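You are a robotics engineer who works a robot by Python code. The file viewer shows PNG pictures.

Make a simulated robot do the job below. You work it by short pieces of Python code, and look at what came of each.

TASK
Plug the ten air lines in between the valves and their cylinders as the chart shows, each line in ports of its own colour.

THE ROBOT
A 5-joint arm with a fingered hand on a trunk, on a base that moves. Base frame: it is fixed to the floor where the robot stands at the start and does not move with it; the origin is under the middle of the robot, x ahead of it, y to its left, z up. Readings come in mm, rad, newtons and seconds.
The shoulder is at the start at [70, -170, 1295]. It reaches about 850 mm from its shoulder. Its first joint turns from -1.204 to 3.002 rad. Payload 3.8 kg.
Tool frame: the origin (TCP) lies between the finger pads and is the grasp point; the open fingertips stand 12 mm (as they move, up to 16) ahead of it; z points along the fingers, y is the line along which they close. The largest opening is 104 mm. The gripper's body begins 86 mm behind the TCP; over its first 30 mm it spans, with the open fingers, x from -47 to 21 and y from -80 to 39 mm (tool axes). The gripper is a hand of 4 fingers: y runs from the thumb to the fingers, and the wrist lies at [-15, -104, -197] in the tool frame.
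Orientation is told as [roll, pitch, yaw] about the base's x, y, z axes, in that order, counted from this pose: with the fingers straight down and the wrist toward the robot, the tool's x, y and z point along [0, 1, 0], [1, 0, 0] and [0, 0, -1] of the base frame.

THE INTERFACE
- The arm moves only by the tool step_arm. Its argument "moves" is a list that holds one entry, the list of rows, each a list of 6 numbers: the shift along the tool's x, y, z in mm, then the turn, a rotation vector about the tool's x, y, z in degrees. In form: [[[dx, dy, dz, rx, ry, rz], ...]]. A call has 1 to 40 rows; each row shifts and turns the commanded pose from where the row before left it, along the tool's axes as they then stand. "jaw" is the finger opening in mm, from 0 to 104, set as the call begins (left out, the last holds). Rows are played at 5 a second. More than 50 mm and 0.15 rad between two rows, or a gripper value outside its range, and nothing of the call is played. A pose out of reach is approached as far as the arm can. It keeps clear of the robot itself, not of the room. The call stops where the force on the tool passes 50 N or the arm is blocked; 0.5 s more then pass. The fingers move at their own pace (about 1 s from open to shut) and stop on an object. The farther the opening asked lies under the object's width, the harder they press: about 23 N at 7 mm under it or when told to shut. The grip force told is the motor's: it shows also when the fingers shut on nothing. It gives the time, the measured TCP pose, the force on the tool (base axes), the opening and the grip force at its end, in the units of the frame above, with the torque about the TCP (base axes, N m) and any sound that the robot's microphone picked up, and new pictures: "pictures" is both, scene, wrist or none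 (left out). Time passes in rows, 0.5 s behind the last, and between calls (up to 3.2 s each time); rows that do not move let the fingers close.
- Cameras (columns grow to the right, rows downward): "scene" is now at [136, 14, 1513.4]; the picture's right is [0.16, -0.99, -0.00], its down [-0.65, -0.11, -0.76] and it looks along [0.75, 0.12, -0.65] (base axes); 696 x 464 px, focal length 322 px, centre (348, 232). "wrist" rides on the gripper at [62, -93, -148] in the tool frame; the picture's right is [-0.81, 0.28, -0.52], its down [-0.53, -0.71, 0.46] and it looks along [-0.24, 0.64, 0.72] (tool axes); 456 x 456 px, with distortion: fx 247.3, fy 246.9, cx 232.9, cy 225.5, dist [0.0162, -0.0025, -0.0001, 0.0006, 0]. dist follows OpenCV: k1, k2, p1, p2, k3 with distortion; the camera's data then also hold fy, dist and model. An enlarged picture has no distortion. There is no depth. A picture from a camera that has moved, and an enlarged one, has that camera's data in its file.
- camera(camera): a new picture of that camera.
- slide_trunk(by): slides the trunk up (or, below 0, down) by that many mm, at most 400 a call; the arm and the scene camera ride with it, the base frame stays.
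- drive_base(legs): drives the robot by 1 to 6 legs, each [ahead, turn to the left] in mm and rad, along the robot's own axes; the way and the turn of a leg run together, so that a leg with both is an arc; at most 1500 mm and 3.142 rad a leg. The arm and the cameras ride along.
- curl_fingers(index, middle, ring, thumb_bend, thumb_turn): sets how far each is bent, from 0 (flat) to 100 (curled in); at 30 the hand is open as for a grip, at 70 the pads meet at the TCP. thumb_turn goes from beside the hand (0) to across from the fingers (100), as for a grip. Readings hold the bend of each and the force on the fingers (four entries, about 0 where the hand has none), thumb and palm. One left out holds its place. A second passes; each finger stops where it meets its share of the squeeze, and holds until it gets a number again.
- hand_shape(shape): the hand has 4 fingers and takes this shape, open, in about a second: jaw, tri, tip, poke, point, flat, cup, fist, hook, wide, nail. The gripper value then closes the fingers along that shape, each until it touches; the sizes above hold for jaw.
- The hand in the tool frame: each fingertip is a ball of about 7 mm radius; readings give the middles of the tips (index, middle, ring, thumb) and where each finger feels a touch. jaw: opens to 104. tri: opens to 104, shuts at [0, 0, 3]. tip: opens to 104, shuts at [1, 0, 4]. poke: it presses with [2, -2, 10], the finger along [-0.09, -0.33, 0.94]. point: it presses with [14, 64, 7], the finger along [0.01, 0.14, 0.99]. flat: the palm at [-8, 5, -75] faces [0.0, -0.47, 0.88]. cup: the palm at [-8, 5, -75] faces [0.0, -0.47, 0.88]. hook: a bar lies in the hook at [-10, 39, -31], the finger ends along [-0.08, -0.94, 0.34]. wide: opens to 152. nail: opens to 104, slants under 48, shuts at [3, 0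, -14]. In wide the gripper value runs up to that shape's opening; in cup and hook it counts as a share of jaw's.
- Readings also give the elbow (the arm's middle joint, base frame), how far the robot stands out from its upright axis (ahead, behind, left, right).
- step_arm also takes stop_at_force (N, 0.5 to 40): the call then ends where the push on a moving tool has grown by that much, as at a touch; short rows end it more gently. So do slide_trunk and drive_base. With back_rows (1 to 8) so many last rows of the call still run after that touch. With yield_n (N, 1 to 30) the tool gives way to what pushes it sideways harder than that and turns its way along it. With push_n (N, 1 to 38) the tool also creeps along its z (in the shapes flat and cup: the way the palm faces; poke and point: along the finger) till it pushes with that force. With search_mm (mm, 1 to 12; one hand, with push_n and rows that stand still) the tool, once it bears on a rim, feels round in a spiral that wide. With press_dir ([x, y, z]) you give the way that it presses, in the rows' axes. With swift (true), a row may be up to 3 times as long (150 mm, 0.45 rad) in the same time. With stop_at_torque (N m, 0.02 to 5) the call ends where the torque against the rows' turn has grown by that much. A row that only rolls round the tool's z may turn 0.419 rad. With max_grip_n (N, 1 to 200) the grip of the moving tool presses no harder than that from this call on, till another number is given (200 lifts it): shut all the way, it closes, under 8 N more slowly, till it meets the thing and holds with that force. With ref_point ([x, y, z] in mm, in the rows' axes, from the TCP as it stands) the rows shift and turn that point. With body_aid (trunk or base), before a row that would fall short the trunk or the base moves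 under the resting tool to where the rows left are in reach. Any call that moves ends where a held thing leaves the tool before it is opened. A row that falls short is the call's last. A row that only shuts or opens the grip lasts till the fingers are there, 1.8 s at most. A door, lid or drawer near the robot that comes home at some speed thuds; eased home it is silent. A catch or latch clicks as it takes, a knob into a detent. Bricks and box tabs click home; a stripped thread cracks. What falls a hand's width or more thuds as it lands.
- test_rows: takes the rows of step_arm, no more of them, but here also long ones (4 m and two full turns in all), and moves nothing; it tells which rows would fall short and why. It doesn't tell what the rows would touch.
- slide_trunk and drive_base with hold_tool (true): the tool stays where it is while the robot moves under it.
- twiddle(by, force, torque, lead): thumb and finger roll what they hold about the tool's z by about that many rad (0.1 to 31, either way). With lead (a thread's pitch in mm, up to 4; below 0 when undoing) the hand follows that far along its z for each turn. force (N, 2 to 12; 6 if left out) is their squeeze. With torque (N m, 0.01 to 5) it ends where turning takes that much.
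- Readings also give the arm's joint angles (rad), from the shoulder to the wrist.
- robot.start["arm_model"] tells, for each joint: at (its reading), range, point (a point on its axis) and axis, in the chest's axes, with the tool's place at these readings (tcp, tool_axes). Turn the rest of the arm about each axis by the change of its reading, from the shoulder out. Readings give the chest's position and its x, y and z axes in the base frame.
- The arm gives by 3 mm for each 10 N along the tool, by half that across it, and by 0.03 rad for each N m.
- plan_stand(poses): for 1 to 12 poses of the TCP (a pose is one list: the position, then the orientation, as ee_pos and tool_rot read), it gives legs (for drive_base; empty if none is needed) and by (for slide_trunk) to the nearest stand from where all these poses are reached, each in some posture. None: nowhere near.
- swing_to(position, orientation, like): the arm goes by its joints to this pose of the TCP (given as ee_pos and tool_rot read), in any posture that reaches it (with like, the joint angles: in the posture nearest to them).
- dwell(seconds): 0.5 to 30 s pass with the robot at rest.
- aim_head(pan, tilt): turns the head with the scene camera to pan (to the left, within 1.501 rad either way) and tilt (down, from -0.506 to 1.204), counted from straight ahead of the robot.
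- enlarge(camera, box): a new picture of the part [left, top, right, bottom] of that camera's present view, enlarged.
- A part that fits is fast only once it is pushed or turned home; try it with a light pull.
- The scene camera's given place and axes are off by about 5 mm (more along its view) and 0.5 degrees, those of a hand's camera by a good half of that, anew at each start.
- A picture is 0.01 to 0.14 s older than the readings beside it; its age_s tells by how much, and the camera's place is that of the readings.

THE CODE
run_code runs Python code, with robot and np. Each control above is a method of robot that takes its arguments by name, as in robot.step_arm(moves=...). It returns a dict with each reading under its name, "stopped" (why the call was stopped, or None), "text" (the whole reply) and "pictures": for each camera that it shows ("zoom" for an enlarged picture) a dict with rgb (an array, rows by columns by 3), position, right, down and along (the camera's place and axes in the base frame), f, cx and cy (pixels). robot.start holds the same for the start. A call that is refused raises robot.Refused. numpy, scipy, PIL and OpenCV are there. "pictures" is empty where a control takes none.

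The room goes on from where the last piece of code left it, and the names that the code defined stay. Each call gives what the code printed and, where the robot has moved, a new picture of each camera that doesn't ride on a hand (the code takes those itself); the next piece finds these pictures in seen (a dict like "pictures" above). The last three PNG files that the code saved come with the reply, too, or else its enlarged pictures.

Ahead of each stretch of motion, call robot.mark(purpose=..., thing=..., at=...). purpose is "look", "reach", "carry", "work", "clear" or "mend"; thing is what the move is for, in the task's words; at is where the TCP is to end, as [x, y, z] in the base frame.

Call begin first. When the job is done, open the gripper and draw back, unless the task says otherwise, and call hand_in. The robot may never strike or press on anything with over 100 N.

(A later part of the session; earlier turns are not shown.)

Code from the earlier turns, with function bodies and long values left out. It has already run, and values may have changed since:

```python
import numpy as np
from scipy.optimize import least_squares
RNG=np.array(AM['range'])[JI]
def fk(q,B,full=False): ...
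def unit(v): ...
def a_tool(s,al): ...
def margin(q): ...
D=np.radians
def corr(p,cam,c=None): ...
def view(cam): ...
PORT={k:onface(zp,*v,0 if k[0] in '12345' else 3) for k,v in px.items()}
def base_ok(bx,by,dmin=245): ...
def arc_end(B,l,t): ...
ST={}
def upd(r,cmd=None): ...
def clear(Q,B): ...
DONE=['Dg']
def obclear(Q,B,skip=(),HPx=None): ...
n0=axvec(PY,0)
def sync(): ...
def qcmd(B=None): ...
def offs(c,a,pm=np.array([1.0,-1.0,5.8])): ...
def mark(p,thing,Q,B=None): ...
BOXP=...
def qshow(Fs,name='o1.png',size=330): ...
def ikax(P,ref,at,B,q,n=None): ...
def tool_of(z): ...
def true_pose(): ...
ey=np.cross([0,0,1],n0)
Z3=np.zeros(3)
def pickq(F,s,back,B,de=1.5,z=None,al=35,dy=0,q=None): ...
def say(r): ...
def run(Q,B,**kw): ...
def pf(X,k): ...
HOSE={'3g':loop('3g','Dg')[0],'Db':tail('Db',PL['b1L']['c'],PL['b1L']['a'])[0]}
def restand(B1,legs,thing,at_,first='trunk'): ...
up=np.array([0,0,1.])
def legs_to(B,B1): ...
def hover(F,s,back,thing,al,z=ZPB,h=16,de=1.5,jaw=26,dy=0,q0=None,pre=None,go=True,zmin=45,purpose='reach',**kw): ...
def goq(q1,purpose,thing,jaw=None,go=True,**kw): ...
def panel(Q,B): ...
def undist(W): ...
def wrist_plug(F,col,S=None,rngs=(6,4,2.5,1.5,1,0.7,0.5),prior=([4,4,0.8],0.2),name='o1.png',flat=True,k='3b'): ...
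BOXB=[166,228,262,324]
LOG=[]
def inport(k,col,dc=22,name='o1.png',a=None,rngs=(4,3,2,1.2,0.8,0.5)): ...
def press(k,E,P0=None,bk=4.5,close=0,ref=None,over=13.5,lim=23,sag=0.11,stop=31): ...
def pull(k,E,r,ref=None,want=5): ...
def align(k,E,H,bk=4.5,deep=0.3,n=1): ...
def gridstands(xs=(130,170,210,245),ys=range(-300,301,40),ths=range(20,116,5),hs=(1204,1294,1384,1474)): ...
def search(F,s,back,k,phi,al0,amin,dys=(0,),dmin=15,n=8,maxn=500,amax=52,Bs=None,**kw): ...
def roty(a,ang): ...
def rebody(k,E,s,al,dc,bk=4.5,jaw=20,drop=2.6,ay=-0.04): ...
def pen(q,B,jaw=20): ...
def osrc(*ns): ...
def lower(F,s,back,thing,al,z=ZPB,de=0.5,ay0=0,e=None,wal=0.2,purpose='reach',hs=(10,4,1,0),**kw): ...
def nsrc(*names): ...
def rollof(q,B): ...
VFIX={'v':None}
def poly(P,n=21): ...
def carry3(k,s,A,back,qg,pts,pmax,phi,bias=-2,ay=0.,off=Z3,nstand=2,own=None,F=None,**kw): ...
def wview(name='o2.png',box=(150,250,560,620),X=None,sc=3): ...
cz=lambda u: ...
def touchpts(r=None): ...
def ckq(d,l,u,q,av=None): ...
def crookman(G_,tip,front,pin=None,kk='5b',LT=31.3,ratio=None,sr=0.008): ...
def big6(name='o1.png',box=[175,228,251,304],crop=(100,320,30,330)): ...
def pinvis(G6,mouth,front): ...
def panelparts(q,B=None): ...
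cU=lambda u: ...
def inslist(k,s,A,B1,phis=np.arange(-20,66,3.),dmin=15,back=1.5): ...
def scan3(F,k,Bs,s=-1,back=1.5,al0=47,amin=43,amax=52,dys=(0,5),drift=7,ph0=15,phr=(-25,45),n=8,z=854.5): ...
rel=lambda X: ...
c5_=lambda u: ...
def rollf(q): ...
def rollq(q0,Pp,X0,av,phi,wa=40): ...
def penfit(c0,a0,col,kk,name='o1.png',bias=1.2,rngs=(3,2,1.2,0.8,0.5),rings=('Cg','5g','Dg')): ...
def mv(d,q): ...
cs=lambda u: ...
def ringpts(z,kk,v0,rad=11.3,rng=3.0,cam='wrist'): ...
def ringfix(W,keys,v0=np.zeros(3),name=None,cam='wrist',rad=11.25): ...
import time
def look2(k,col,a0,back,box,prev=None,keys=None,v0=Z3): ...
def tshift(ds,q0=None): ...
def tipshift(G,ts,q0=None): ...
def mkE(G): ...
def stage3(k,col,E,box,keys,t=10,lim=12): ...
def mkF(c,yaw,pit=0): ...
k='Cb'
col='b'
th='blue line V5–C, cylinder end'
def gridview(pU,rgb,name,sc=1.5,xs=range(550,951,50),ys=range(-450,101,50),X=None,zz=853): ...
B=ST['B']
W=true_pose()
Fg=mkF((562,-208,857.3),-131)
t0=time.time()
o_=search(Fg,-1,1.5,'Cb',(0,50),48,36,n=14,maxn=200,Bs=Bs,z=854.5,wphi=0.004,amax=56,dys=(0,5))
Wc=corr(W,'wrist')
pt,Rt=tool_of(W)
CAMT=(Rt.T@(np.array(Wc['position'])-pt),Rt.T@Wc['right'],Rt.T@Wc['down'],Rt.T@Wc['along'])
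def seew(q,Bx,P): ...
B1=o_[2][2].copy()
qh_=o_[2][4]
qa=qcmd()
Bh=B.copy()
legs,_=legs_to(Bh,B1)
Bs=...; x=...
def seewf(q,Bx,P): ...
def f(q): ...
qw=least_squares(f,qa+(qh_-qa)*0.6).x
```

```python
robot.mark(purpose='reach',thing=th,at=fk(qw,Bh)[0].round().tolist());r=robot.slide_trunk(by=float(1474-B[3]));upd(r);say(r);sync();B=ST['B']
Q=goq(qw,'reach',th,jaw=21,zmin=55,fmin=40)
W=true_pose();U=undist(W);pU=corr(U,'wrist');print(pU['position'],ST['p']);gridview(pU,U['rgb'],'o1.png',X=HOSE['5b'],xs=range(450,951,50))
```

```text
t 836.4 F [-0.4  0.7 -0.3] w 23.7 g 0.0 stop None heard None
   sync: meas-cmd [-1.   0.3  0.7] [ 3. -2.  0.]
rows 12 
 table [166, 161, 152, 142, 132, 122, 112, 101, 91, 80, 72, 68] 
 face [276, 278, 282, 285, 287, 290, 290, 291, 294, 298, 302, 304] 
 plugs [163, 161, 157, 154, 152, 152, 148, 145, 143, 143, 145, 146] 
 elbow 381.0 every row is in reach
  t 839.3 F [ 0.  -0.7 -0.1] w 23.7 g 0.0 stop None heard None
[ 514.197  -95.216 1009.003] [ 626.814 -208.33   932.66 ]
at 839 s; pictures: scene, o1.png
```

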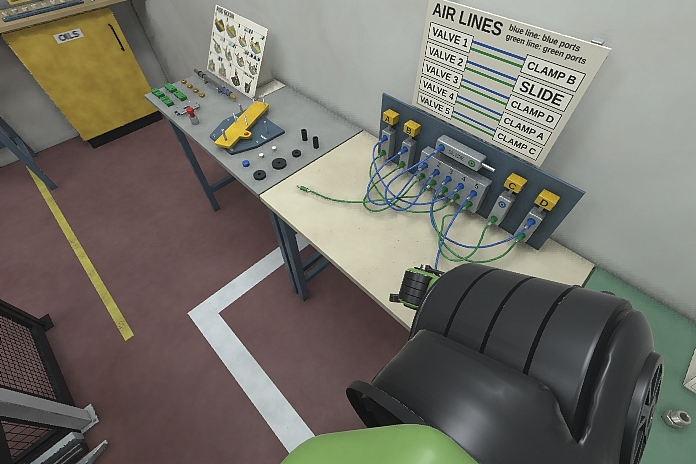

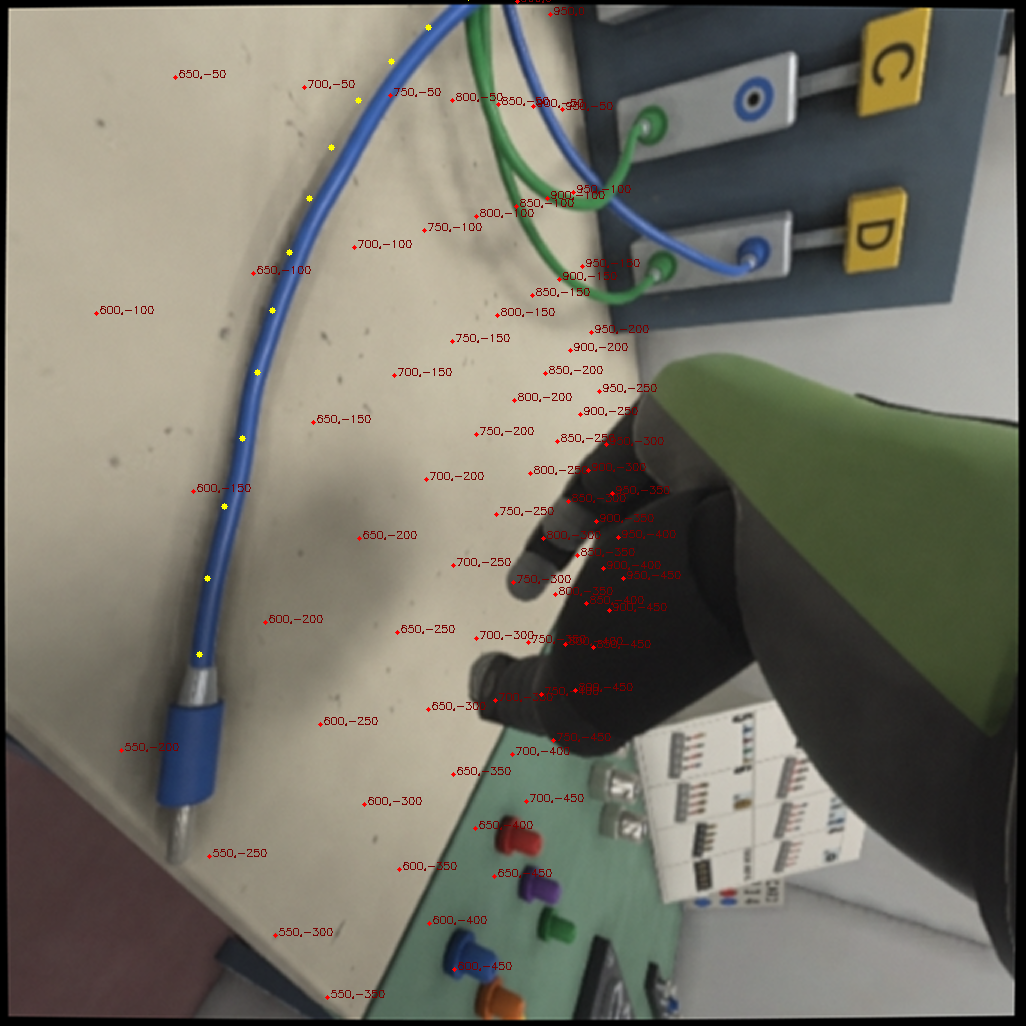

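```python
nsrc('wrist_plug')
F=wrist_plug(mkF((560,-214,857.3),-125),'b',k='Cb');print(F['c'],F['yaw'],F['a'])
Bs=gridstands(xs=(130,150,170,190,210,225,240),ys=range(-260,141,20),ths=np.arange(50,100,2.5),hs=(1414,1444,1474))
t0=time.time();o_=search(F,-1,1.5,'Cb',(-8,36),50,44,n=14,maxn=400,Bs=Bs,z=854.5,wphi=0.006,amax=55,dys=(0,3));print(time.time()-t0)
```

```text
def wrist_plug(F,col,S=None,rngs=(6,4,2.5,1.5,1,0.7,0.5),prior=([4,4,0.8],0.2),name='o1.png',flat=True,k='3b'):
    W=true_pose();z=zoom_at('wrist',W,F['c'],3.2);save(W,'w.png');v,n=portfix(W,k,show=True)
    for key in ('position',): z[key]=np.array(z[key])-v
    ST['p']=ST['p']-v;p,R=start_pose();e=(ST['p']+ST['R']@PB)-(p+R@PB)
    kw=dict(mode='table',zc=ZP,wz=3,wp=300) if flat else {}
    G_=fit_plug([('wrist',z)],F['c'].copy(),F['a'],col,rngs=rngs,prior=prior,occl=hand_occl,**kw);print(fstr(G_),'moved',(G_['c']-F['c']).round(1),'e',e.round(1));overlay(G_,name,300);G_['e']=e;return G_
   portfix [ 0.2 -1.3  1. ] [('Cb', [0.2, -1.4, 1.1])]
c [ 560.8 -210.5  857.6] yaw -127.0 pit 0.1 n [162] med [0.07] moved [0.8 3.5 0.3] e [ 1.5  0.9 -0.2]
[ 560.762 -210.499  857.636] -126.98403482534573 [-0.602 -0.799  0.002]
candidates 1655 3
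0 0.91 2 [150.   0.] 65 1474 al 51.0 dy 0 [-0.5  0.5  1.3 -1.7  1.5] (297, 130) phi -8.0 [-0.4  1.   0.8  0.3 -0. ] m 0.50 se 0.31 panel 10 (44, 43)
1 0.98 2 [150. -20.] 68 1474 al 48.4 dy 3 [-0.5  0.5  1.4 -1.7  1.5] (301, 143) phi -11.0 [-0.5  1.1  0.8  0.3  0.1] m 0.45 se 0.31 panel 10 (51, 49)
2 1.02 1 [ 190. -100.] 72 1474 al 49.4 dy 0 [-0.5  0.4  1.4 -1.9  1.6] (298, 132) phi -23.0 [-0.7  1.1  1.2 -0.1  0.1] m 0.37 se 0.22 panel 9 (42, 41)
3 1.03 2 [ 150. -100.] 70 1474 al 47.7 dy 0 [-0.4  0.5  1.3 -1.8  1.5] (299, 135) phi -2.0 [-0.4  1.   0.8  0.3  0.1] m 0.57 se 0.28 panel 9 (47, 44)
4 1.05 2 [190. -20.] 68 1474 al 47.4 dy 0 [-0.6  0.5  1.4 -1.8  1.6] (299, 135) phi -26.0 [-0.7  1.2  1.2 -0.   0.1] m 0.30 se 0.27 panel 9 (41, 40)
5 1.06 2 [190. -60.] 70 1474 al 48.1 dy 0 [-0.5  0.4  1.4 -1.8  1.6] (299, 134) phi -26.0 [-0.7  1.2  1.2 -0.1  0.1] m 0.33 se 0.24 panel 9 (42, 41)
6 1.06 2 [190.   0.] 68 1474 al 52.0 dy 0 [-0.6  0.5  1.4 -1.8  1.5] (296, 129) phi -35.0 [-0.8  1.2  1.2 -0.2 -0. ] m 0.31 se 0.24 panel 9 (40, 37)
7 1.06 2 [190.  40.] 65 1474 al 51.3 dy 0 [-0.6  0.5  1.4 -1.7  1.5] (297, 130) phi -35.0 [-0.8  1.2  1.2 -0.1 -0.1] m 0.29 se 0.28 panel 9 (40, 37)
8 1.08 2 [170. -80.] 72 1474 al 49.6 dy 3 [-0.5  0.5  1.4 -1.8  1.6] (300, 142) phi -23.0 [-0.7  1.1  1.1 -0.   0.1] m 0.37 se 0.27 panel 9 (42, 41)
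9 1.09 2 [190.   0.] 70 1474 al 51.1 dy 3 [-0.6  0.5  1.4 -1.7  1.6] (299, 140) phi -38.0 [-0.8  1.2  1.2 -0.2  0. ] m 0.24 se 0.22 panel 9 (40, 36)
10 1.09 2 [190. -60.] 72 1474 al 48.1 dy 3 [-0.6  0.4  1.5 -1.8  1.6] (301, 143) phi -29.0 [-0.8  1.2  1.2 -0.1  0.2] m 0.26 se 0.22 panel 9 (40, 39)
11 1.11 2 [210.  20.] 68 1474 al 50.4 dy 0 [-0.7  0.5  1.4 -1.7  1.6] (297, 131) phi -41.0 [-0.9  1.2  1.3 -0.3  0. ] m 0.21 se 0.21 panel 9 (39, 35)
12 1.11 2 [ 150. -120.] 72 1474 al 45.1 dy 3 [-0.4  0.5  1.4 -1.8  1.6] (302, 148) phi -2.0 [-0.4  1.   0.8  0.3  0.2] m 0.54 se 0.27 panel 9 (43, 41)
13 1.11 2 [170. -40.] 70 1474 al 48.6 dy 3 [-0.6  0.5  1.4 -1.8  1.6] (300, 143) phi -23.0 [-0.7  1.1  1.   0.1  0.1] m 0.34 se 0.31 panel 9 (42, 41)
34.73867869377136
at 839 s; pictures: w.png, o1.png
```

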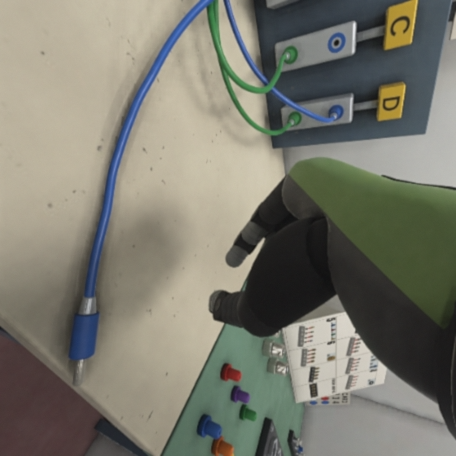

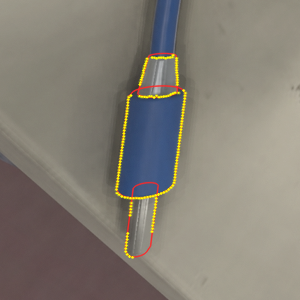

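```python
B1=o_[2][2].copy();legs,_=legs_to(B,B1);print(B1,legs);q=qcmd();x=B.copy();Bs=[]
for l,t in legs:
    Bs+=[arc_end(x,l*u,t*u) for u in (0.2,0.4,0.6,0.8,1)];x=Bs[-1].copy()
print([(fk(q,b)[0].round().astype(int).tolist(),int(clear([q],b)[0][0]),int(obclear([q],b).min()),bool(base_ok(b[0],b[1]))) for b in Bs])
for al in (52,49,45,41,37): print(al,inslist('Cb',-1,al,B1,np.arange(-50,50,1.)))
print([(dh,[(float(x[0]),round(float(margin(x[1])),2)) for x in pickq(F,-1,1.5,B1+[0,0,D(dh),0],0.5,854.5,47,0)]) for dh in (-1,0,1)])
```

```text
[ 190.    -100.       1.265 1474.   ] [[269.08691730679095, -0.4010072477608446]]
[([634, -192, 932], 68, 131, True), ([643, -176, 932], 68, 116, True), ([653, -162, 932], 68, 103, True), ([665, -148, 932], 68, 90, True), ([678, -135, 932], 68, 78, True)]
52 [(-29.0, [-0.67, 1.13, 1.23, -0.21, 0.03], 'm 0.40 se 0.21 panel 9', (41, 39), 107)]
49 [(-25.0, [-0.69, 1.15, 1.2, -0.13, 0.13], 'm 0.37 se 0.22 panel 9', (42, 41), 108)]
45 [(-20.0, [-0.7, 1.16, 1.16, -0.01, 0.24], 'm 0.33 se 0.25 panel 9', (44, 44), 109)]
41 [(-15.0, [-0.7, 1.16, 1.09, 0.13, 0.34], 'm 0.31 se 0.29 panel 9', (47, 48), 111)]
37 [(-10.0, [-0.66, 1.14, 0.97, 0.32, 0.41], 'm 0.29 se 0.38 panel 7', (50, 53), 113)]
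[(-1, [(43.1, 0.17)]), (0, [(49.4, 0.12)]), (1, [(54.0, 0.09)])]
at 839 s; pictures: none, as the robot has not moved
```

```python
print(RNG.round(2))
for x,y,hd in ((190,-100,72.5),(170,-100,71),(150,-100,70),(160,-70,69),(170,-60,69)):
    b=np.array([x,y,D(hd),1474.]);pk=pickq(F,-1,1.5,b,0.5,854.5,47,0);print((x,y,hd),legs_to(B,b)[0],[(float(a_),q_.round(2).tolist(),round(float(margin(q_)),2)) for a_,q_ in pk]);print('     ',[(al,[(z_[0],z_[2]) for z_ in inslist('Cb',-1,al,b,np.arange(-50,50,1.))]) for al in (49,42)])
```

```text
[[-1.15  2.97]
 [-0.4   2.57]
 [ 0.03  2.51]
 [-2.01  2.01]
 [-3.    3.  ]]
(190, -100, 72.5) [[269.08691730679095, -0.4010072477608446]] [(49.4, [-0.45, 0.42, 1.4, -1.89, 1.59], 0.12)]
      [(49, [(-25.0, 'm 0.37 se 0.22 panel 9')]), (42, [(-16.0, 'm 0.31 se 0.28 panel 9')])]
(170, -100, 71) [[266.6985144223382, -0.2512706863902938], [0.0, -0.17890598087413867]] [(47.8, [-0.43, 0.45, 1.38, -1.86, 1.57], 0.15)]
      [(49, [(-17.0, 'm 0.46 se 0.30 panel 9')]), (42, [(-6.0, 'm 0.44 se 0.66 panel 9')])]
(150, -100, 70) [[266.32092405635086, -0.10092568733258211], [0.0, -0.3467042724517937]] [(47.7, [-0.38, 0.47, 1.33, -1.84, 1.54], 0.17)]
      [(49, [(-7.0, 'm 0.57 se 0.51 panel 9'), (16.0, 'm 0.09 se 0.57 panel 9')]), (42, [])]
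(160, -70, 69) [[296.30515881769975, -0.17820347100432166], [0.0, -0.28687978129999747]] [(48.9, [-0.44, 0.47, 1.35, -1.82, 1.54], 0.19)]
      [(49, [(-14.0, 'm 0.48 se 0.42 panel 9')]), (42, [])]
(170, -60, 69) [[306.74629811525176, -0.24419373595430383], [0.0, -0.2208895163500153]] [(49.2, [-0.47, 0.47, 1.37, -1.82, 1.55], 0.19)]
      [(49, [(-20.0, 'm 0.42 se 0.33 panel 9')]), (42, [(-7.0, 'm 0.40 se 0.29 panel 9'), (15.0, 'm 0.20 se 0.36 panel 9')])]
at 839 s; pictures: none, as the robot has not moved
```

```python
r=restand(B1,legs,th,F['c'],first='base');B=ST['B'];s=-1;back=2.0
for dy in (-2,-1,0,1,2): print(dy,[(float(a_),round(float(margin(q_)),2)) for a_,q_ in pickq(F,-1,back,B,0.5,854.5,50,dy)])
dy=min((-2,-1,0,1,2),key=lambda d_:min([abs(x[0]-49.5)+30*max(0,0.1-margin(x[1])) for x in pickq(F,-1,back,B,0.5,854.5,50,d_)]+[99])+0.7*abs(d_));print('dy',dy)
if not r['stopped']:
    Q=hover(F,s,back,th,49.5,z=854.5,h=16,de=0.5,jaw=19,dy=dy)
    F=wrist_plug(F,'b',k='Cb');pW8=wview(box=(0,0,684,684),sc=1,name='o2.png')
```

```text
t 841.4 F [ 0.2 -0.5  0.2] w 23.7 g 0.1 stop None heard None
   sync: meas-cmd [-0.5 -0.5 -0. ] [-0. -0.  1.]
[187.5 -95. ] 73.2 1472.2
-2 [(59.8, 0.07)]
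-1 [(57.4, 0.08)]
0 [(54.7, 0.09)]
1 [(51.6, 0.12)]
2 [(47.8, 0.15)]
dy 1
alpha 51.6 q [-0.45  0.42  1.38 -1.89  1.56] at grasp (297, 133) face [333.]
rows 7 
 table [65, 58, 50, 37, 22, 18, 12] 
 face [243, 260, 285, 309, 325, 329, 328] 
 plugs [83, 94, 111, 130, 141, 138, 132] 
 elbow 329.0 every row is in reach
  t 843.2 F [-0.2 -1.2 -0.1] w 17.8 g 0.0 stop None heard None
   portfix [0. 0. 0.] []
c [ 561.1 -205.6  857.4] yaw -126.1 pit 0.1 n [75] med [0.07] moved [ 0.3  4.9 -0.2] e [-0.6  2.6 -0.9]
at 843 s; pictures: scene, w.png, o1.png, o2.png
```

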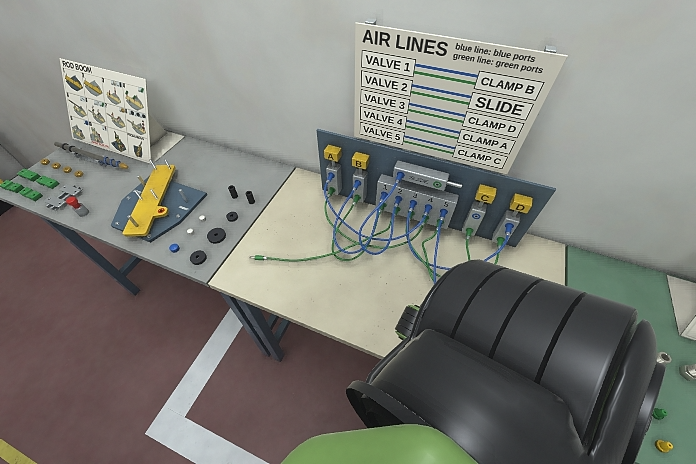

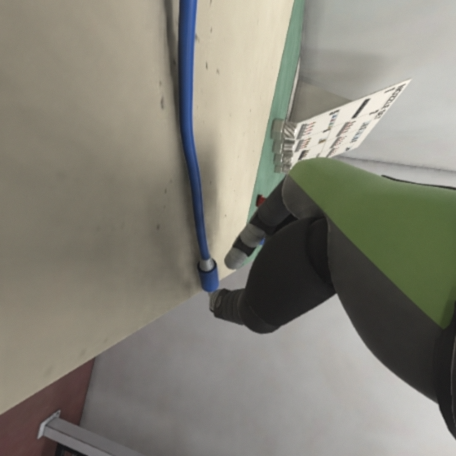

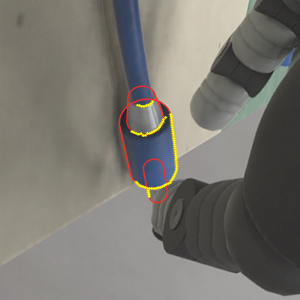

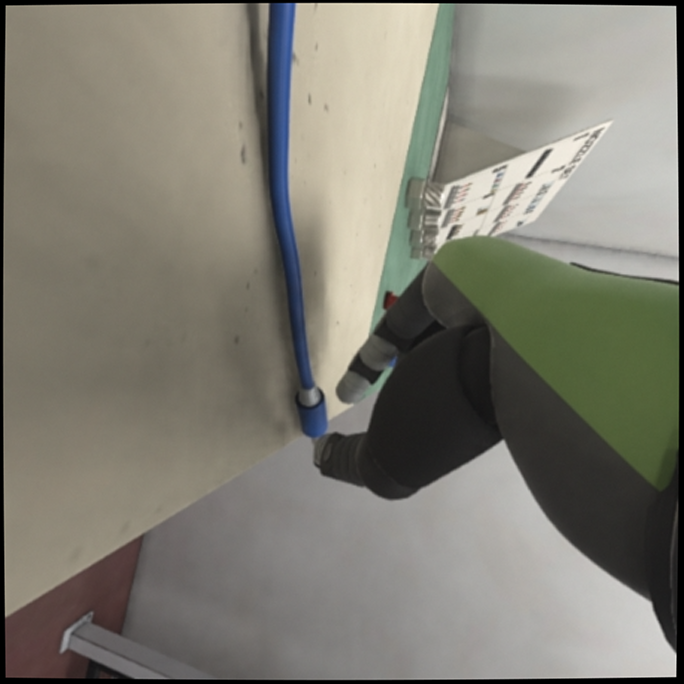

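```python
cam=np.array(corr(view('wrist'),'wrist')['position']);d_=unit((F['c']-cam)*[1,1,0]);print(cam.round(),np.degrees(np.arctan2(d_[1],d_[0])))
F2=dict(F);F2['c']=F['c']+1.5*d_;e=F['e']*0.8
qg,A=lower(F2,s,back,th,50,z=854.5,e=e,de=0.5,ay0=0,wal=2,jaw=19)
print(qg.round(2),margin(qg));F3=wrist_plug(F2,'b',k='Cb',rngs=(3,2,1.5,1,0.7,0.5),prior=([3,3,0.8],0.05));print(offs(ST['R'].T@(F3['c']-ST['p']),ST['R'].T@F3['a']),ST['r']['finger forces'])
```

```text
[585. -30. 903.] -97.6139898723068
  t 844.5 F [ 0.6 -0.6  2.5] w 18.5 g 0.0 stop None heard None
tip centres above table [6.9 8.1] F [ 0.6 -0.6  2.5] [2.0, 0.0, 0.0, 0.1, 0.0, 0.0]
alpha 49.9 flat 50 ay -0.6 tips (along, side) [(-3.0, 17.6), (-3.6, -15.3)] touch [[2.9, 18.2, 11.8], None, None, None] [-0.2, 16.1, 4.2] [-0.1, -16.8, 2.8]
[-0.47  0.43  1.41 -1.88  1.58] 0.12735496276310876
   portfix [0. 0. 0.] []
c [ 560.7 -209.   857.4] yaw -126.0 pit 0.0 n [49] med [0.03] moved [-0.2 -1.9 -0. ] e [0.  1.9 0.3]
alpha 50.1 out -2.0 along 3.9 y 0.4 [2.0, 0.0, 0.0, 0.1, 0.0, 0.0]
at 845 s; pictures: scene, w.png, o1.png
```

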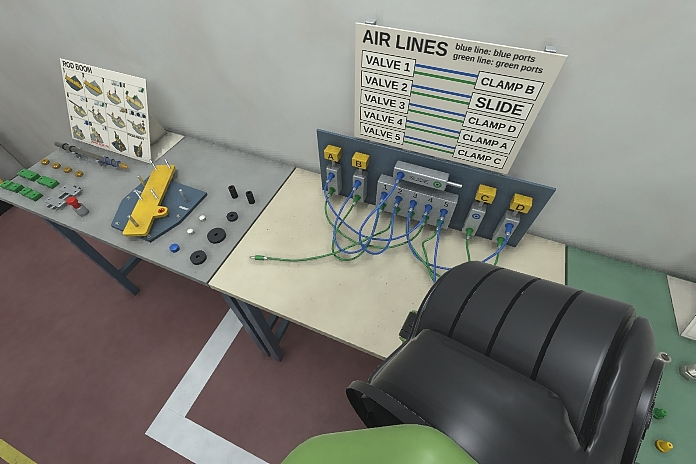

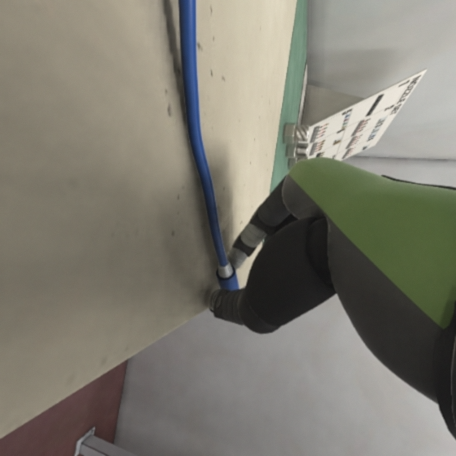

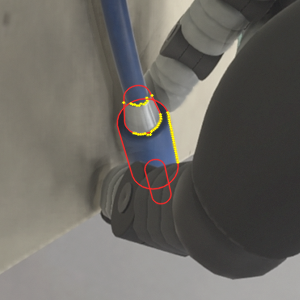

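```python
nsrc('simcarry');F=F3;back=4.0;e=np.array([0,1.0,0.])
for pts,pm in (([(625,-235,905),(740,-190,955),(860,-100,975)],0),([(640,-215,895),(750,-150,945),(860,-90,972)],8),([(620,-240,885),(720,-190,920),(840,-105,965)],12)):
    print(pts,pm);Qc,at=carry3(k,s,A,back,qg,pts,pm,-22,bias=-3,off=-e,u1=0.9,own='5b',F=F)
```

```text
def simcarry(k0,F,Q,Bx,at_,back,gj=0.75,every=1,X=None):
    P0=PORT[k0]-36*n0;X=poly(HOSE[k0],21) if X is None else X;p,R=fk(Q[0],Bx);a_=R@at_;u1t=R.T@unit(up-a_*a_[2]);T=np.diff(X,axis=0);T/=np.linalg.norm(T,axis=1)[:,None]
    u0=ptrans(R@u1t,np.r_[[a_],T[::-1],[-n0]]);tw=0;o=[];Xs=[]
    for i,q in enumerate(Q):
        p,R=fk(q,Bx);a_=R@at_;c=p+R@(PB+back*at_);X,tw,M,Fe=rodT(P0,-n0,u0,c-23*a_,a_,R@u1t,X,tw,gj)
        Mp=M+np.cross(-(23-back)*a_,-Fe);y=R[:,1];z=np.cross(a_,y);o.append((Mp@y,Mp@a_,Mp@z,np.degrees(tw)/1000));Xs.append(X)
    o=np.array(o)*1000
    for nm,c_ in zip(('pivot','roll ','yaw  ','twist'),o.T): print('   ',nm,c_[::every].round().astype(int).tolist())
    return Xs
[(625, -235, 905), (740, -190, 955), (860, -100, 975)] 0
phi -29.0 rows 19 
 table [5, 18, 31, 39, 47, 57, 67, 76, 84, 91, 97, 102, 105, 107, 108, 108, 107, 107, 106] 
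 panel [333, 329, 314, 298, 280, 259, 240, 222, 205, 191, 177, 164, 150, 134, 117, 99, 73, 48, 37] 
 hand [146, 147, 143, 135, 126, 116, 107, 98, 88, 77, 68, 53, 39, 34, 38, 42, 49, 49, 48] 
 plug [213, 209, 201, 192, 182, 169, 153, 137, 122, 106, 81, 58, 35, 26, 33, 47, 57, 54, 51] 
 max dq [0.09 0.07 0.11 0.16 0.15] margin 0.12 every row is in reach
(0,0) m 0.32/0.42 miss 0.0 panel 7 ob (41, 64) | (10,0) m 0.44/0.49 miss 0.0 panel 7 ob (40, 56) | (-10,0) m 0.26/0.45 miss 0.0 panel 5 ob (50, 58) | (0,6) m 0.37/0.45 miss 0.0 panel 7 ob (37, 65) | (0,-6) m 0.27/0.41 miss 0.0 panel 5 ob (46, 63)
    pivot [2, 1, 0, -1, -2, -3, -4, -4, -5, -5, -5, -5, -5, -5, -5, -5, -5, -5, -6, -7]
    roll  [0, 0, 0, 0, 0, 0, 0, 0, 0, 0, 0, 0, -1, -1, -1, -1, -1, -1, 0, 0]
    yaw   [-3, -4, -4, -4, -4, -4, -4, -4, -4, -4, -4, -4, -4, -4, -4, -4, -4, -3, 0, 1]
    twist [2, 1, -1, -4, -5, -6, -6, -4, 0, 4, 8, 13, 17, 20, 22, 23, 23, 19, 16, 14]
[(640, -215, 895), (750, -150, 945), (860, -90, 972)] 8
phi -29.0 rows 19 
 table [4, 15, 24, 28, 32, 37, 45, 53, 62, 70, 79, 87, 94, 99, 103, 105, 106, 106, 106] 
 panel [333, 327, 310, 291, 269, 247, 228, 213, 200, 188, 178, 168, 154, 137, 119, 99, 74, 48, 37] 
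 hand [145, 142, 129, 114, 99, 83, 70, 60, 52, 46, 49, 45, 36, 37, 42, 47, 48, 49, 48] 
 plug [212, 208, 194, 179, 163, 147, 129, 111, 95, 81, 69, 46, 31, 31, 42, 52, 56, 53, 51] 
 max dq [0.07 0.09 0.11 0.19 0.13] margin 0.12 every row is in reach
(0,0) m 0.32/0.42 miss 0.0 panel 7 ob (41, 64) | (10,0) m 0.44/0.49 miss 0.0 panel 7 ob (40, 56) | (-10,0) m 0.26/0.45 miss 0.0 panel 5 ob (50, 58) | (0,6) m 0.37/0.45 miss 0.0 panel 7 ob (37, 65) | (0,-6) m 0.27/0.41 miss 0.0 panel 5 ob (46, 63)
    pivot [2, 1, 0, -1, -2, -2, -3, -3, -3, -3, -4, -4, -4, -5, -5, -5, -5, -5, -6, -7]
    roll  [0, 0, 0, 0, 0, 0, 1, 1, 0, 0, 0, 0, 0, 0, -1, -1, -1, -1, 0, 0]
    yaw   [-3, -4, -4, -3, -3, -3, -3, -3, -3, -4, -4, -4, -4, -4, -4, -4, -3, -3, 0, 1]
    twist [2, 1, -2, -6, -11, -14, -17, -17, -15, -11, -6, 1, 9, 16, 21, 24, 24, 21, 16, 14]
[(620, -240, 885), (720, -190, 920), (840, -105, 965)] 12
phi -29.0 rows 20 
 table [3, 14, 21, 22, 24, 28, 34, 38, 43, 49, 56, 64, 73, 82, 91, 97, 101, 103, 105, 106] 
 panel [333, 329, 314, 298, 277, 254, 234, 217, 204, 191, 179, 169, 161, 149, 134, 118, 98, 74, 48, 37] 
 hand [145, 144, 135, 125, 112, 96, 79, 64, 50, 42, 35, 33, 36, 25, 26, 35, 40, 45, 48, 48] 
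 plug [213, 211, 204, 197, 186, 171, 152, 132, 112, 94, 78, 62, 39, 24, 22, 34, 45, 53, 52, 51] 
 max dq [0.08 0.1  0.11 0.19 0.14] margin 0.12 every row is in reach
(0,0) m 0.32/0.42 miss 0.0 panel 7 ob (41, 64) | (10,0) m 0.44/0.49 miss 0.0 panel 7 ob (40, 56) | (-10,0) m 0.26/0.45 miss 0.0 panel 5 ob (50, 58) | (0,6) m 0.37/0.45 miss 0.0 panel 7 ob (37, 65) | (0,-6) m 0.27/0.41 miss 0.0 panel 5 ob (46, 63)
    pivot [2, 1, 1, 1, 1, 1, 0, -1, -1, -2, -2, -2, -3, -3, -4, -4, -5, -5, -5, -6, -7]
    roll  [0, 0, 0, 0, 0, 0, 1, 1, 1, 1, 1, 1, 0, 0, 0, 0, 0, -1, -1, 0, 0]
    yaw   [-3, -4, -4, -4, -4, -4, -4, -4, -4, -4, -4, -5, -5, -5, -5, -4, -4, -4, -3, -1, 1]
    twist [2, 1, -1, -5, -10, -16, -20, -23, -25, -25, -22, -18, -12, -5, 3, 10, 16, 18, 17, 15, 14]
at 845 s; pictures: scene
```

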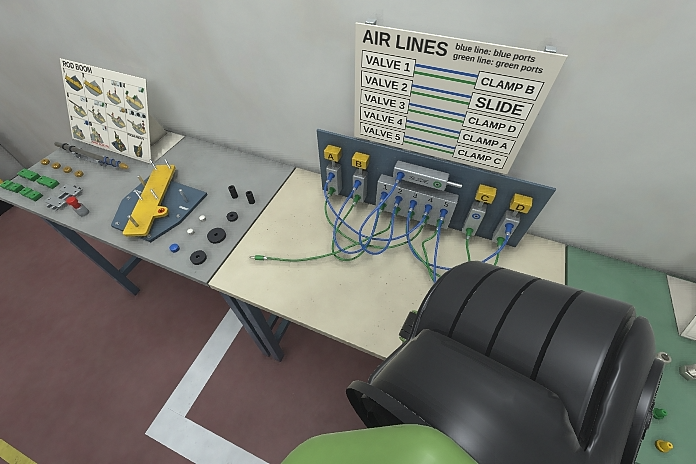

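```python
Qc,at=carry3(k,s,A,back,qg,[(635,-220,897),(745,-160,948),(860,-92,974)],7,-22,bias=-4,off=-e,u1=0.9)
KEYS=['Cb','Cg','Db','Sg'];ath=a_tool(s,D(A));LOG.clear()
mark('carry',th,Qc);r=run(np.array([qg]),B,jaw=0,max_grip_n=12);print('   ',r['finger forces'],r['fingertips'][0],r['fingertips'][3],r['touch'])
if not r['stopped'] and r['fingertips'][0][1]-r['fingertips'][3][1]>=18:
    r=run(Qc[1:],B,max_grip_n=11);print('   ',r['finger forces'],r['fingertips'][0],r['fingertips'][3],r['touch'])
    if not r['stopped']:
        G=look2(k,col,at,back,BOXP,None,KEYS,Z3)
        if G['n']>45 and np.linalg.norm(G['lat'])<12 and G['aw']@n0>np.cos(D(14)):
            robot.mark(purpose='work',thing='feed the plug into port '+k,at=(PORT[k]-28*n0).round().tolist())
            r=run(tipshift(G,[(-6,G['lat'][0]*0.2,G['lat'][1]*0.2),(-3.8,0,0)]),B);G=look2(k,col,G['a'],back,BOXP,(G['c'],G['a']),KEYS,G['v'])
        qshow(LOG,'o1.png');v=G['v'];pW8=wview(box=(0,0,684,684),sc=1,name='o2.png')
```

```text
phi -28.0 rows 19 
 table [4, 16, 26, 31, 36, 42, 51, 60, 70, 78, 86, 93, 99, 103, 106, 107, 107, 107, 107] 
 panel [333, 327, 310, 292, 271, 249, 230, 215, 202, 190, 179, 167, 152, 135, 117, 98, 72, 48, 37] 
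 hand [143, 143, 132, 118, 104, 90, 77, 69, 60, 55, 56, 47, 38, 38, 43, 47, 49, 43, 41] 
 plug [213, 208, 195, 181, 167, 151, 134, 116, 100, 87, 72, 49, 33, 31, 41, 52, 57, 53, 51] 
 max dq [0.08 0.09 0.11 0.18 0.12] margin 0.12 every row is in reach
(0,0) m 0.31/0.41 miss 0.0 panel 7 ob (42, 43) | (10,0) m 0.42/0.48 miss 0.0 panel 7 ob (40, 37) | (-10,0) m 0.26/0.47 miss 0.0 panel 4 ob (51, 56) | (0,6) m 0.36/0.44 miss 0.0 panel 7 ob (37, 40) | (0,-6) m 0.27/0.41 miss 0.0 panel 5 ob (47, 47)
  t 845.2 F [1.  1.  3.9] w 5.6 g 6.9 stop None heard None
    [5.3, 0.0, 0.0, 0.0, 1.5, 0.1] [0.0, 14.2, 4.7] [-0.3, -13.4, 5.0] [[2.1, 14.3, 11.3], None, None, [-0.2, -5.8, 3.7]]
  t 850.4 F [ 0.3  1.3 -0.9] w 11.9 g 4.7 stop None heard None
    [4.5, 0.0, 0.0, 0.0, 4.5, 0.0] [0.8, 11.1, 4.4] [0.0, -12.7, 4.2] [[0.2, 6.6, 4.1], None, None, [-0.5, -6.1, 2.7]]
  look n 67/72 ports 0 sh 0.6 tip depth -10.8 off [4.2 4.8] dir 5.6 6.6 | alpha 37.3 out -1.7 along 5.3 y 0.8 ay 2
   ringfix [-0.7 -1.   1.1] [0.2 0.1 0.1] [('Cb', 23), ('Cg', 57), ('Db', 54), ('Sg', 0)]
   TRUE tip depth -10.2 off [4.7 3.4] dir 5.6 6.6
  t 851.8 F [-0.4 -0.4 -0.5] w 11.9 g 5.2 stop None heard None
  look n 74/75 ports 0 sh 0.5 tip depth -5.8 off [2.4 5.8] dir 10.6 15.0 | alpha 27.1 out -1.3 along 6.0 y 1.1 ay 3
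   ringfix [-0.1 -0.3  0.6] [0.3 0.1 0.2] [('Cb', 0), ('Cg', 42), ('Db', 54), ('Sg', 0)]
   TRUE tip depth -5.7 off [2.9 5.4] dir 10.6 15.0
at 853 s; pictures: scene, o1.png, o2.png
```

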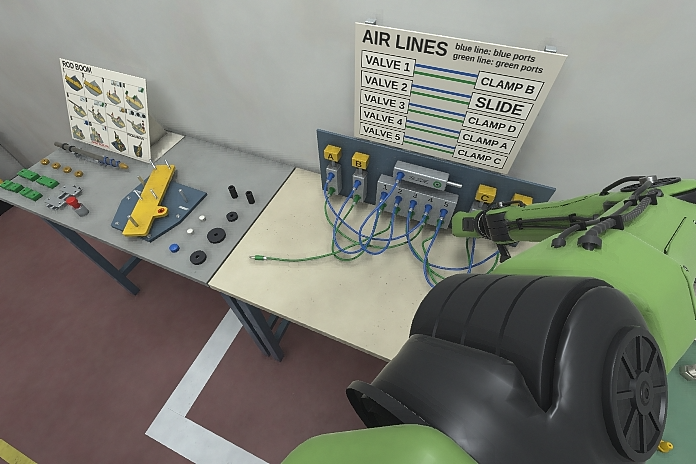

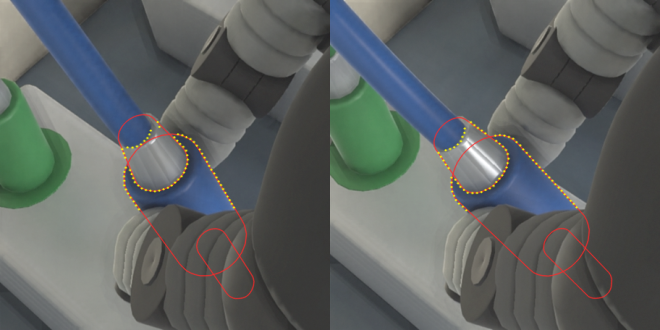

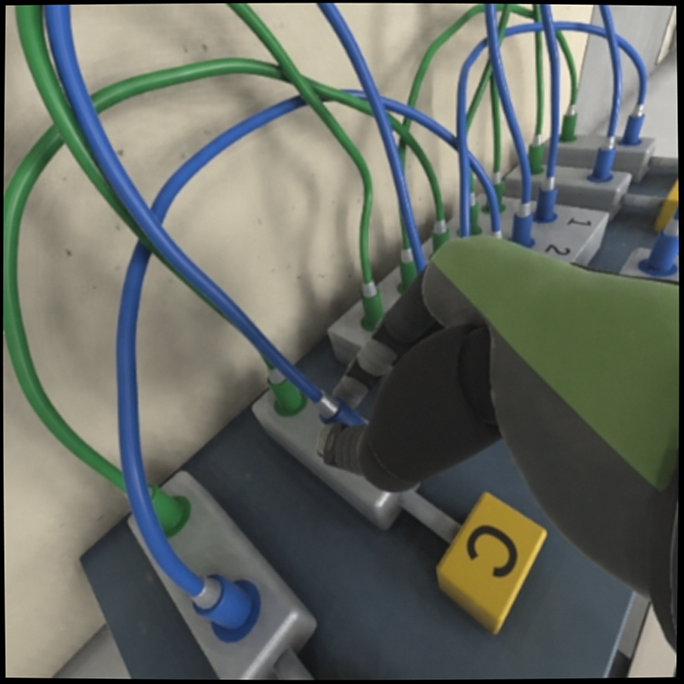

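```python
def lever(G,k,dalpha=0.,pre=2.8,lat=(0,0),lim=11,stop=None):
    B=ST['B'];E=mkE(G);q=E['q'];Pp=E['Pp'];av=E['av'];L=28+E['bk'];ap=roty(G['a'],dalpha);tilt=np.degrees(np.arccos(min(1,ap@av)));n=int(np.clip(np.ceil(tilt/7),1,6));Q=[]
    t0=pf(G['p']+G['R']@(Pp+L*ap),k);steps=([(-max(5.5,t0[0]),0,0,0.35)] if np.linalg.norm(t0[1:])>4 else [])+[(-4,0,0,0),(-0.8,0,pre*0.5,0)]+[(0,(j+1)/n,pre,0) for j in range(n)]
    for tip,u,d,w in steps:
        q=ikax(PORT[k]+E['o']+(lat[0]+w*t0[1])*ey+(lat[1]+w*t0[2])*up+(tip-0.5+1.0*u)*n0,Pp+(L-d)*unit(ap*(1-u)+av*u),av,B,q);Q.append(q)
    print('   lever: tilt %.1f'%tilt,'tip',t0.round(1),'rows',len(Q),'rolls',[round(rollof(x,B)) for x in Q],'panel',panel(Q,B).round(),'pen',pen(Q[1],B,13))
    r=run(np.array(Q),B,max_grip_n=lim,**({'stop_at_force':stop} if stop else {}));print('   ',r['finger forces'],r['touch']);return r
LOG.clear();al0=np.arctan2(G['a'][0],G['a'][2]);G=look2(k,col,G['a'],5.5,BOXB,None,KEYS,G['v']);dl=np.arctan2(G['a'][0],G['a'][2])-al0;print('drift',np.degrees(dl))
if G['n']>45 and G['aw']@n0>np.cos(D(36)):
    r=lever(G,k,dalpha=np.clip(dl*0.12,-0.04,0.04))
    if not r['stopped']: G=look2(k,col,ST['R'].T@n0,5.5,BOXB,None,KEYS,G['v'])
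qshow(LOG,'o1.png')
```

```text
look n 64/69 ports 0 sh 0.5 tip depth -5.9 off [3.6 7. ] dir 11.9 17.2 | alpha 24.4 out -0.9 along 6.5 y 1.4 ay 3
   ringfix [-0.2 -0.3  0.7] [0.3 0.1 0.2] [('Cb', 0), ('Cg', 42), ('Db', 54), ('Sg', 0)]
   TRUE tip depth -5.7 off [3.9 6.3] dir 11.9 17.2
drift -2.717165303900277
   lever: tilt 21.8 tip [8.6 3.4 5.6] rows 7 rolls [-25, -24, -23, -23, -24, -24, -24] panel [33. 28. 24. 22. 23. 23. 23.] pen {}
  t 854.8 F [-0.3 -1.7  0. ] w 11.2 g 4.8 stop None heard None
    [4.0, 0.1, 0.1, 0.0, 4.3, 0.0] [[0.8, 6.9, 3.0], None, None, [2.6, -7.6, 4.5]]
  look n 70/72 ports 0 sh 0.8 tip depth 3.8 off [0.5 0.9] dir -0.3 0.8 | alpha 45.0 out -0.1 along 3.9 y 0.3 ay -1
   ringfix [ 0.2 -0.1  1.2] [0.2 0.1 0.2] [('Cb', 8), ('Cg', 57), ('Db', 50), ('Sg', 0)]
   TRUE tip depth 3.5 off [ 0.6 -0.3] dir -0.3 0.8
at 855 s; pictures: scene, o1.png
```

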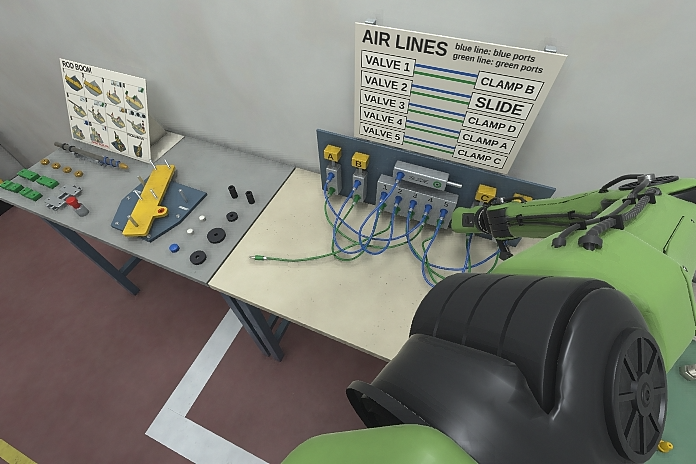

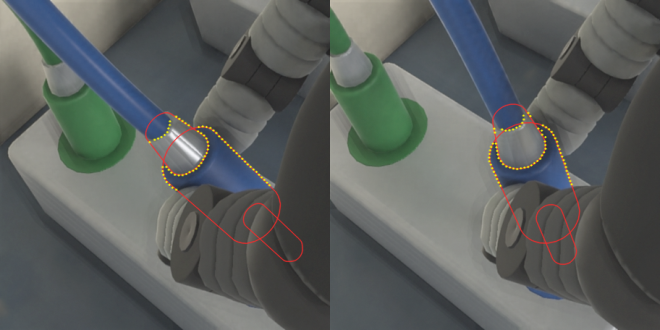

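```python
LOG.clear();G=look2(k,col,G['a'],4.5,BOXB,(G['c'],G['a']),KEYS,G['v']);print(ST['r']['touch'])
if G['n']>45 and G['dep']>1.5 and np.linalg.norm(G['lat'])<3:
    E=mkE(G);print(E['bk'],E['o'].round(1),pf(G['p']+G['R']@E['Pp'],k).round(1));r=stage3(k,col,E,BOXB,KEYS,t=10,lim=11);G=E['G'];print(r['touch'])
qshow(LOG,'o1.png')
```

```text
look n 70/72 ports 0 sh 0.9 tip depth 3.7 off [0.5 0.8] dir -0.4 0.7 | alpha 45.1 out -0.1 along 3.9 y 0.3 ay -1
   ringfix [ 0.2 -0.1  1.2] [0.2 0.1 0.2] [('Cb', 8), ('Cg', 57), ('Db', 51), ('Sg', 0)]
   TRUE tip depth 3.5 off [ 0.6 -0.4] dir -0.4 0.7
[[0.8, 6.9, 3.0], None, None, [2.6, -7.6, 4.5]]
5.340176777323947 [ 0.8 -3.4  1.6] [32.9  0.8 -0.8]
  t 856.0 F [-3.8 -0.1 -1.1] w 10.3 g 11.2 stop None heard None
  look n 71/73 ports 0 sh 1.1 tip depth 8.8 off [ 0.9 -0.3] dir 2.6 -1.8 | alpha 46.0 out 0.3 along 3.7 y 0.7 ay 3
   ringfix [-0.4  0.1  0.3] [0.2 0.1 0.2] [('Cb', 0), ('Cg', 57), ('Db', 48), ('Sg', 0)]
   TRUE tip depth 9.1 off [ 0.8 -0.4] dir 2.6 -1.8
   pinch [26.9 -0.9  1.1] [9.9, 0.1, 0.1, 0.0, 9.0, 0.0] axial 3.8 side(left,up) 0.1 -1.1 | moment at hole (left,up) -8 21 | as side force on the tool -0.6 -0.2
[[1.5, 6.8, 4.4], None, None, [2.0, -7.9, 3.0]]
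at 856 s; pictures: scene, o1.png
```

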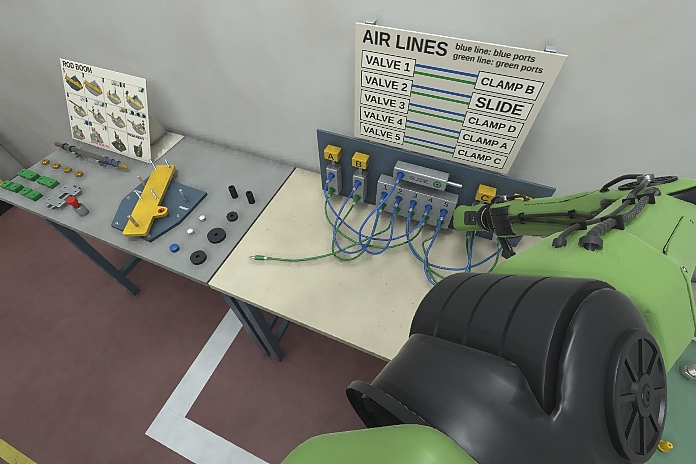

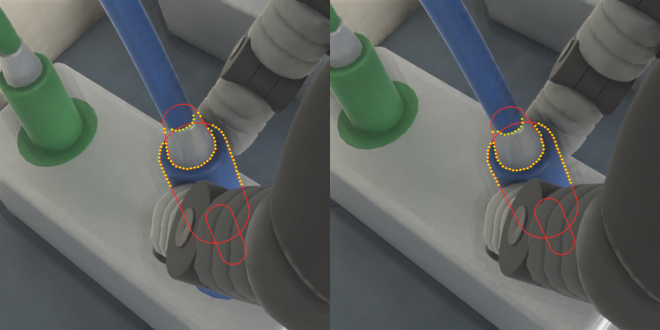

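```python
nsrc('rebody','align','inport');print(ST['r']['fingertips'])
```

```text
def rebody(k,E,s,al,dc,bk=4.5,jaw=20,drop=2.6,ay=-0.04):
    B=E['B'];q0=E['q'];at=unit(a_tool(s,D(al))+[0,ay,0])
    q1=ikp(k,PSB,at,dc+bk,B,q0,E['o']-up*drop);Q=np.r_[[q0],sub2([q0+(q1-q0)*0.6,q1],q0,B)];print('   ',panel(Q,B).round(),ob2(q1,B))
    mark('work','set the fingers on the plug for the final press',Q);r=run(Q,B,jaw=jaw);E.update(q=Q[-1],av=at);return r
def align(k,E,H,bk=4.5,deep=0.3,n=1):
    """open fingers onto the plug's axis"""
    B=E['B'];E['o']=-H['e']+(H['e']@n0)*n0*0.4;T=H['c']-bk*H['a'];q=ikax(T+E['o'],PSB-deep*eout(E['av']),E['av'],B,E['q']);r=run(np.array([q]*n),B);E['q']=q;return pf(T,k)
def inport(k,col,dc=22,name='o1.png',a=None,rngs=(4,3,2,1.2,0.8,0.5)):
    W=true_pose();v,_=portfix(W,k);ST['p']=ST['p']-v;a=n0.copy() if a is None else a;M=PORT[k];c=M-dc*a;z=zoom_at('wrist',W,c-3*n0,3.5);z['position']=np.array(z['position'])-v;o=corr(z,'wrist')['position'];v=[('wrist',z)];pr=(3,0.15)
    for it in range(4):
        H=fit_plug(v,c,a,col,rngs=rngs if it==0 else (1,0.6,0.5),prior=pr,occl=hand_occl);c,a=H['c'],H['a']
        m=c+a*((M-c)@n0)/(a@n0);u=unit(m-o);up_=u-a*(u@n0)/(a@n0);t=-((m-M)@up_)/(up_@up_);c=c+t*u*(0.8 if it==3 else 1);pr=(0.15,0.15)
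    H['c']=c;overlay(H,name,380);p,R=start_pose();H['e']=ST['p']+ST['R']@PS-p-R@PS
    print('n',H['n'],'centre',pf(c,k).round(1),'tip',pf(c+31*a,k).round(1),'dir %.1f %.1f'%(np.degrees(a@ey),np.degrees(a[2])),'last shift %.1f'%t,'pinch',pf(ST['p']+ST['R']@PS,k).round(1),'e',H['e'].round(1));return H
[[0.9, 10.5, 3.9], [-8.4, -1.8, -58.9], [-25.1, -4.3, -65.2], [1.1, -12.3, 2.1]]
at 856 s; pictures: none, as the robot has not moved
```

```python
al_=np.degrees(np.arcsin(E['av'][2]));print(al_,E['av'])
r=rebody(k,E,-1,al_,22,drop=1.2,ay=E['av'][1],jaw=18.5)
LOG.clear();G=look2(k,col,E['av'],3.5,BOXB,None,KEYS,G['v']);VFIX['v']=G['v'].copy();H=inport(k,col,22,a=unit(n0+0.04*up),rngs=(2,1.5,1.2,0.8,0.5),name='o2.png');VFIX['v']=None;qshow(LOG,'o1.png');print(r['finger forces'])
```

```text
45.69159690855226 [-0.699 -0.002  0.716]
    [16. 16. 17.] (44, 44)
  t 857.9 F [ 0.3 -0.2  0. ] w 18.6 g 0.0 stop None heard None
  look n 78/82 ports 0 sh 0.5 tip depth 8.9 off [-0.   0.7] dir 4.3 0.5 | alpha 43.5 out -1.2 along 2.9 y 0.5 ay 4
   ringfix [-0.3 -1.   1.4] [0.2 0.1 0.2] [('Cb', 6), ('Cg', 57), ('Db', 52), ('Sg', 0)]
   TRUE tip depth 9.3 off [ 0.9 -0.7] dir 4.3 0.5
n [95] centre [22.4 -1.7 -0.4] tip [-8.5  0.5  0.1] dir 4.1 0.8 last shift -0.0 pinch [25.9 -2.  -0.4] e [ 0.1  2.4 -1. ]
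[0.0, 0.0, 0.0, 0.0, 0.0, 0.1]
at 858 s; pictures: scene, o2.png, o1.png
```

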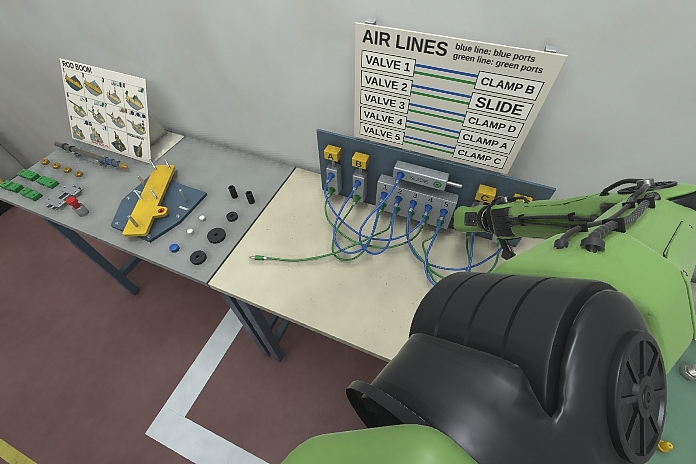

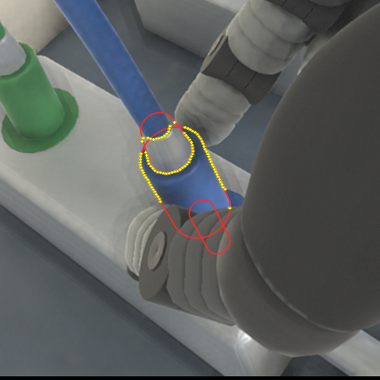

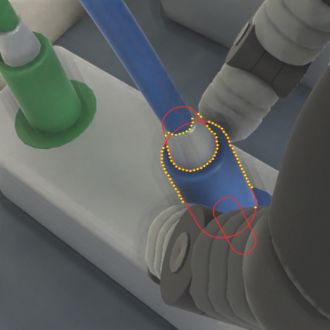

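```python
VFIX['v']=G['v'].copy();P0=align(k,E,H,bk=4.5,deep=0.7);print(P0.round(1))
r=press(k,E,P0,bk=4.5,close=3,sag=0.04,over=14);VFIX['v']=None;print(r.get('heard'),r['touch'])
LOG.clear();G=look2(k,col,E['av'],2,BOXB,None,KEYS,G['v'])
if r.get('heard') and 'snap' in str(r.get('heard')):
    r=pull(k,E,r,want=6);print(DONE,r['finger forces']);G=look2(k,col,G['a'],2,BOXB,(G['c'],G['a']),KEYS,G['v'])
qshow(LOG,'o1.png')
```

```text
t 858.8 F [ 0.5 -0.2 -0.7] w 18.6 g 0.0 stop None heard None
[26.9 -2.  -0.5]
  t 862.2 F [-11.9  -1.5  -1.4] w 8.6 g 23.0 stop None heard snap
   pinch [16.9  0.4 -3.3] [24.0, 0.0, 0.1, 0.0, 22.7, 0.0] margin 0.43 axial 12.0 side(left,up) -0.8 -1.4 | moment at hole (left,up) 53 139 | as side force on the tool -6.0 2.3
snap [[0.9, 6.9, 2.6], None, None, [2.3, -8.6, 1.5]]
  look n 53/59 ports 0 sh 0.8 tip depth 17.9 off [ 0.6 -2.5] dir 0.3 -1.2 | alpha 46.3 out -2.1 along 2.7 y 0.7 ay 0
   ringfix [-1.1 -0.8 -1.2] [0.2 0.1 0.2] [('Cb', 3), ('Cg', 56), ('Db', 50), ('Sg', 0)]
   TRUE tip depth 19.0 off [ 1.3 -1.3] dir 0.3 -1.2
  t 863.3 F [ 4.5 -0.5 -2. ] w 7.8 g 22.8 stop None heard None
['Dg', '3g', 'Db', 'Ag', '4g', '3b', '4b', 'Bg', 'Ab', '1g', '1b', 'Bb', '2g', '2b', 'Sb', '5g', '5b', 'Cg', 'Cb'] [21.3, 0.0, 0.0, 0.0, 21.2, 0.0]
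  look n 53/55 ports 0 sh 0.5 tip depth 17.6 off [-0.8 -0.7] dir 1.8 -1.9 | alpha 46.7 out -3.7 along 4.8 y 0.8 ay 2
   ringfix [-0.8 -1.8  0.2] [0.2 0.1 0.1] [('Cb', 6), ('Cg', 56), ('Db', 52), ('Sg', 0)]
   TRUE tip depth 18.5 off [ 0.9 -0.9] dir 1.8 -1.9
at 863 s; pictures: scene, o1.png
```

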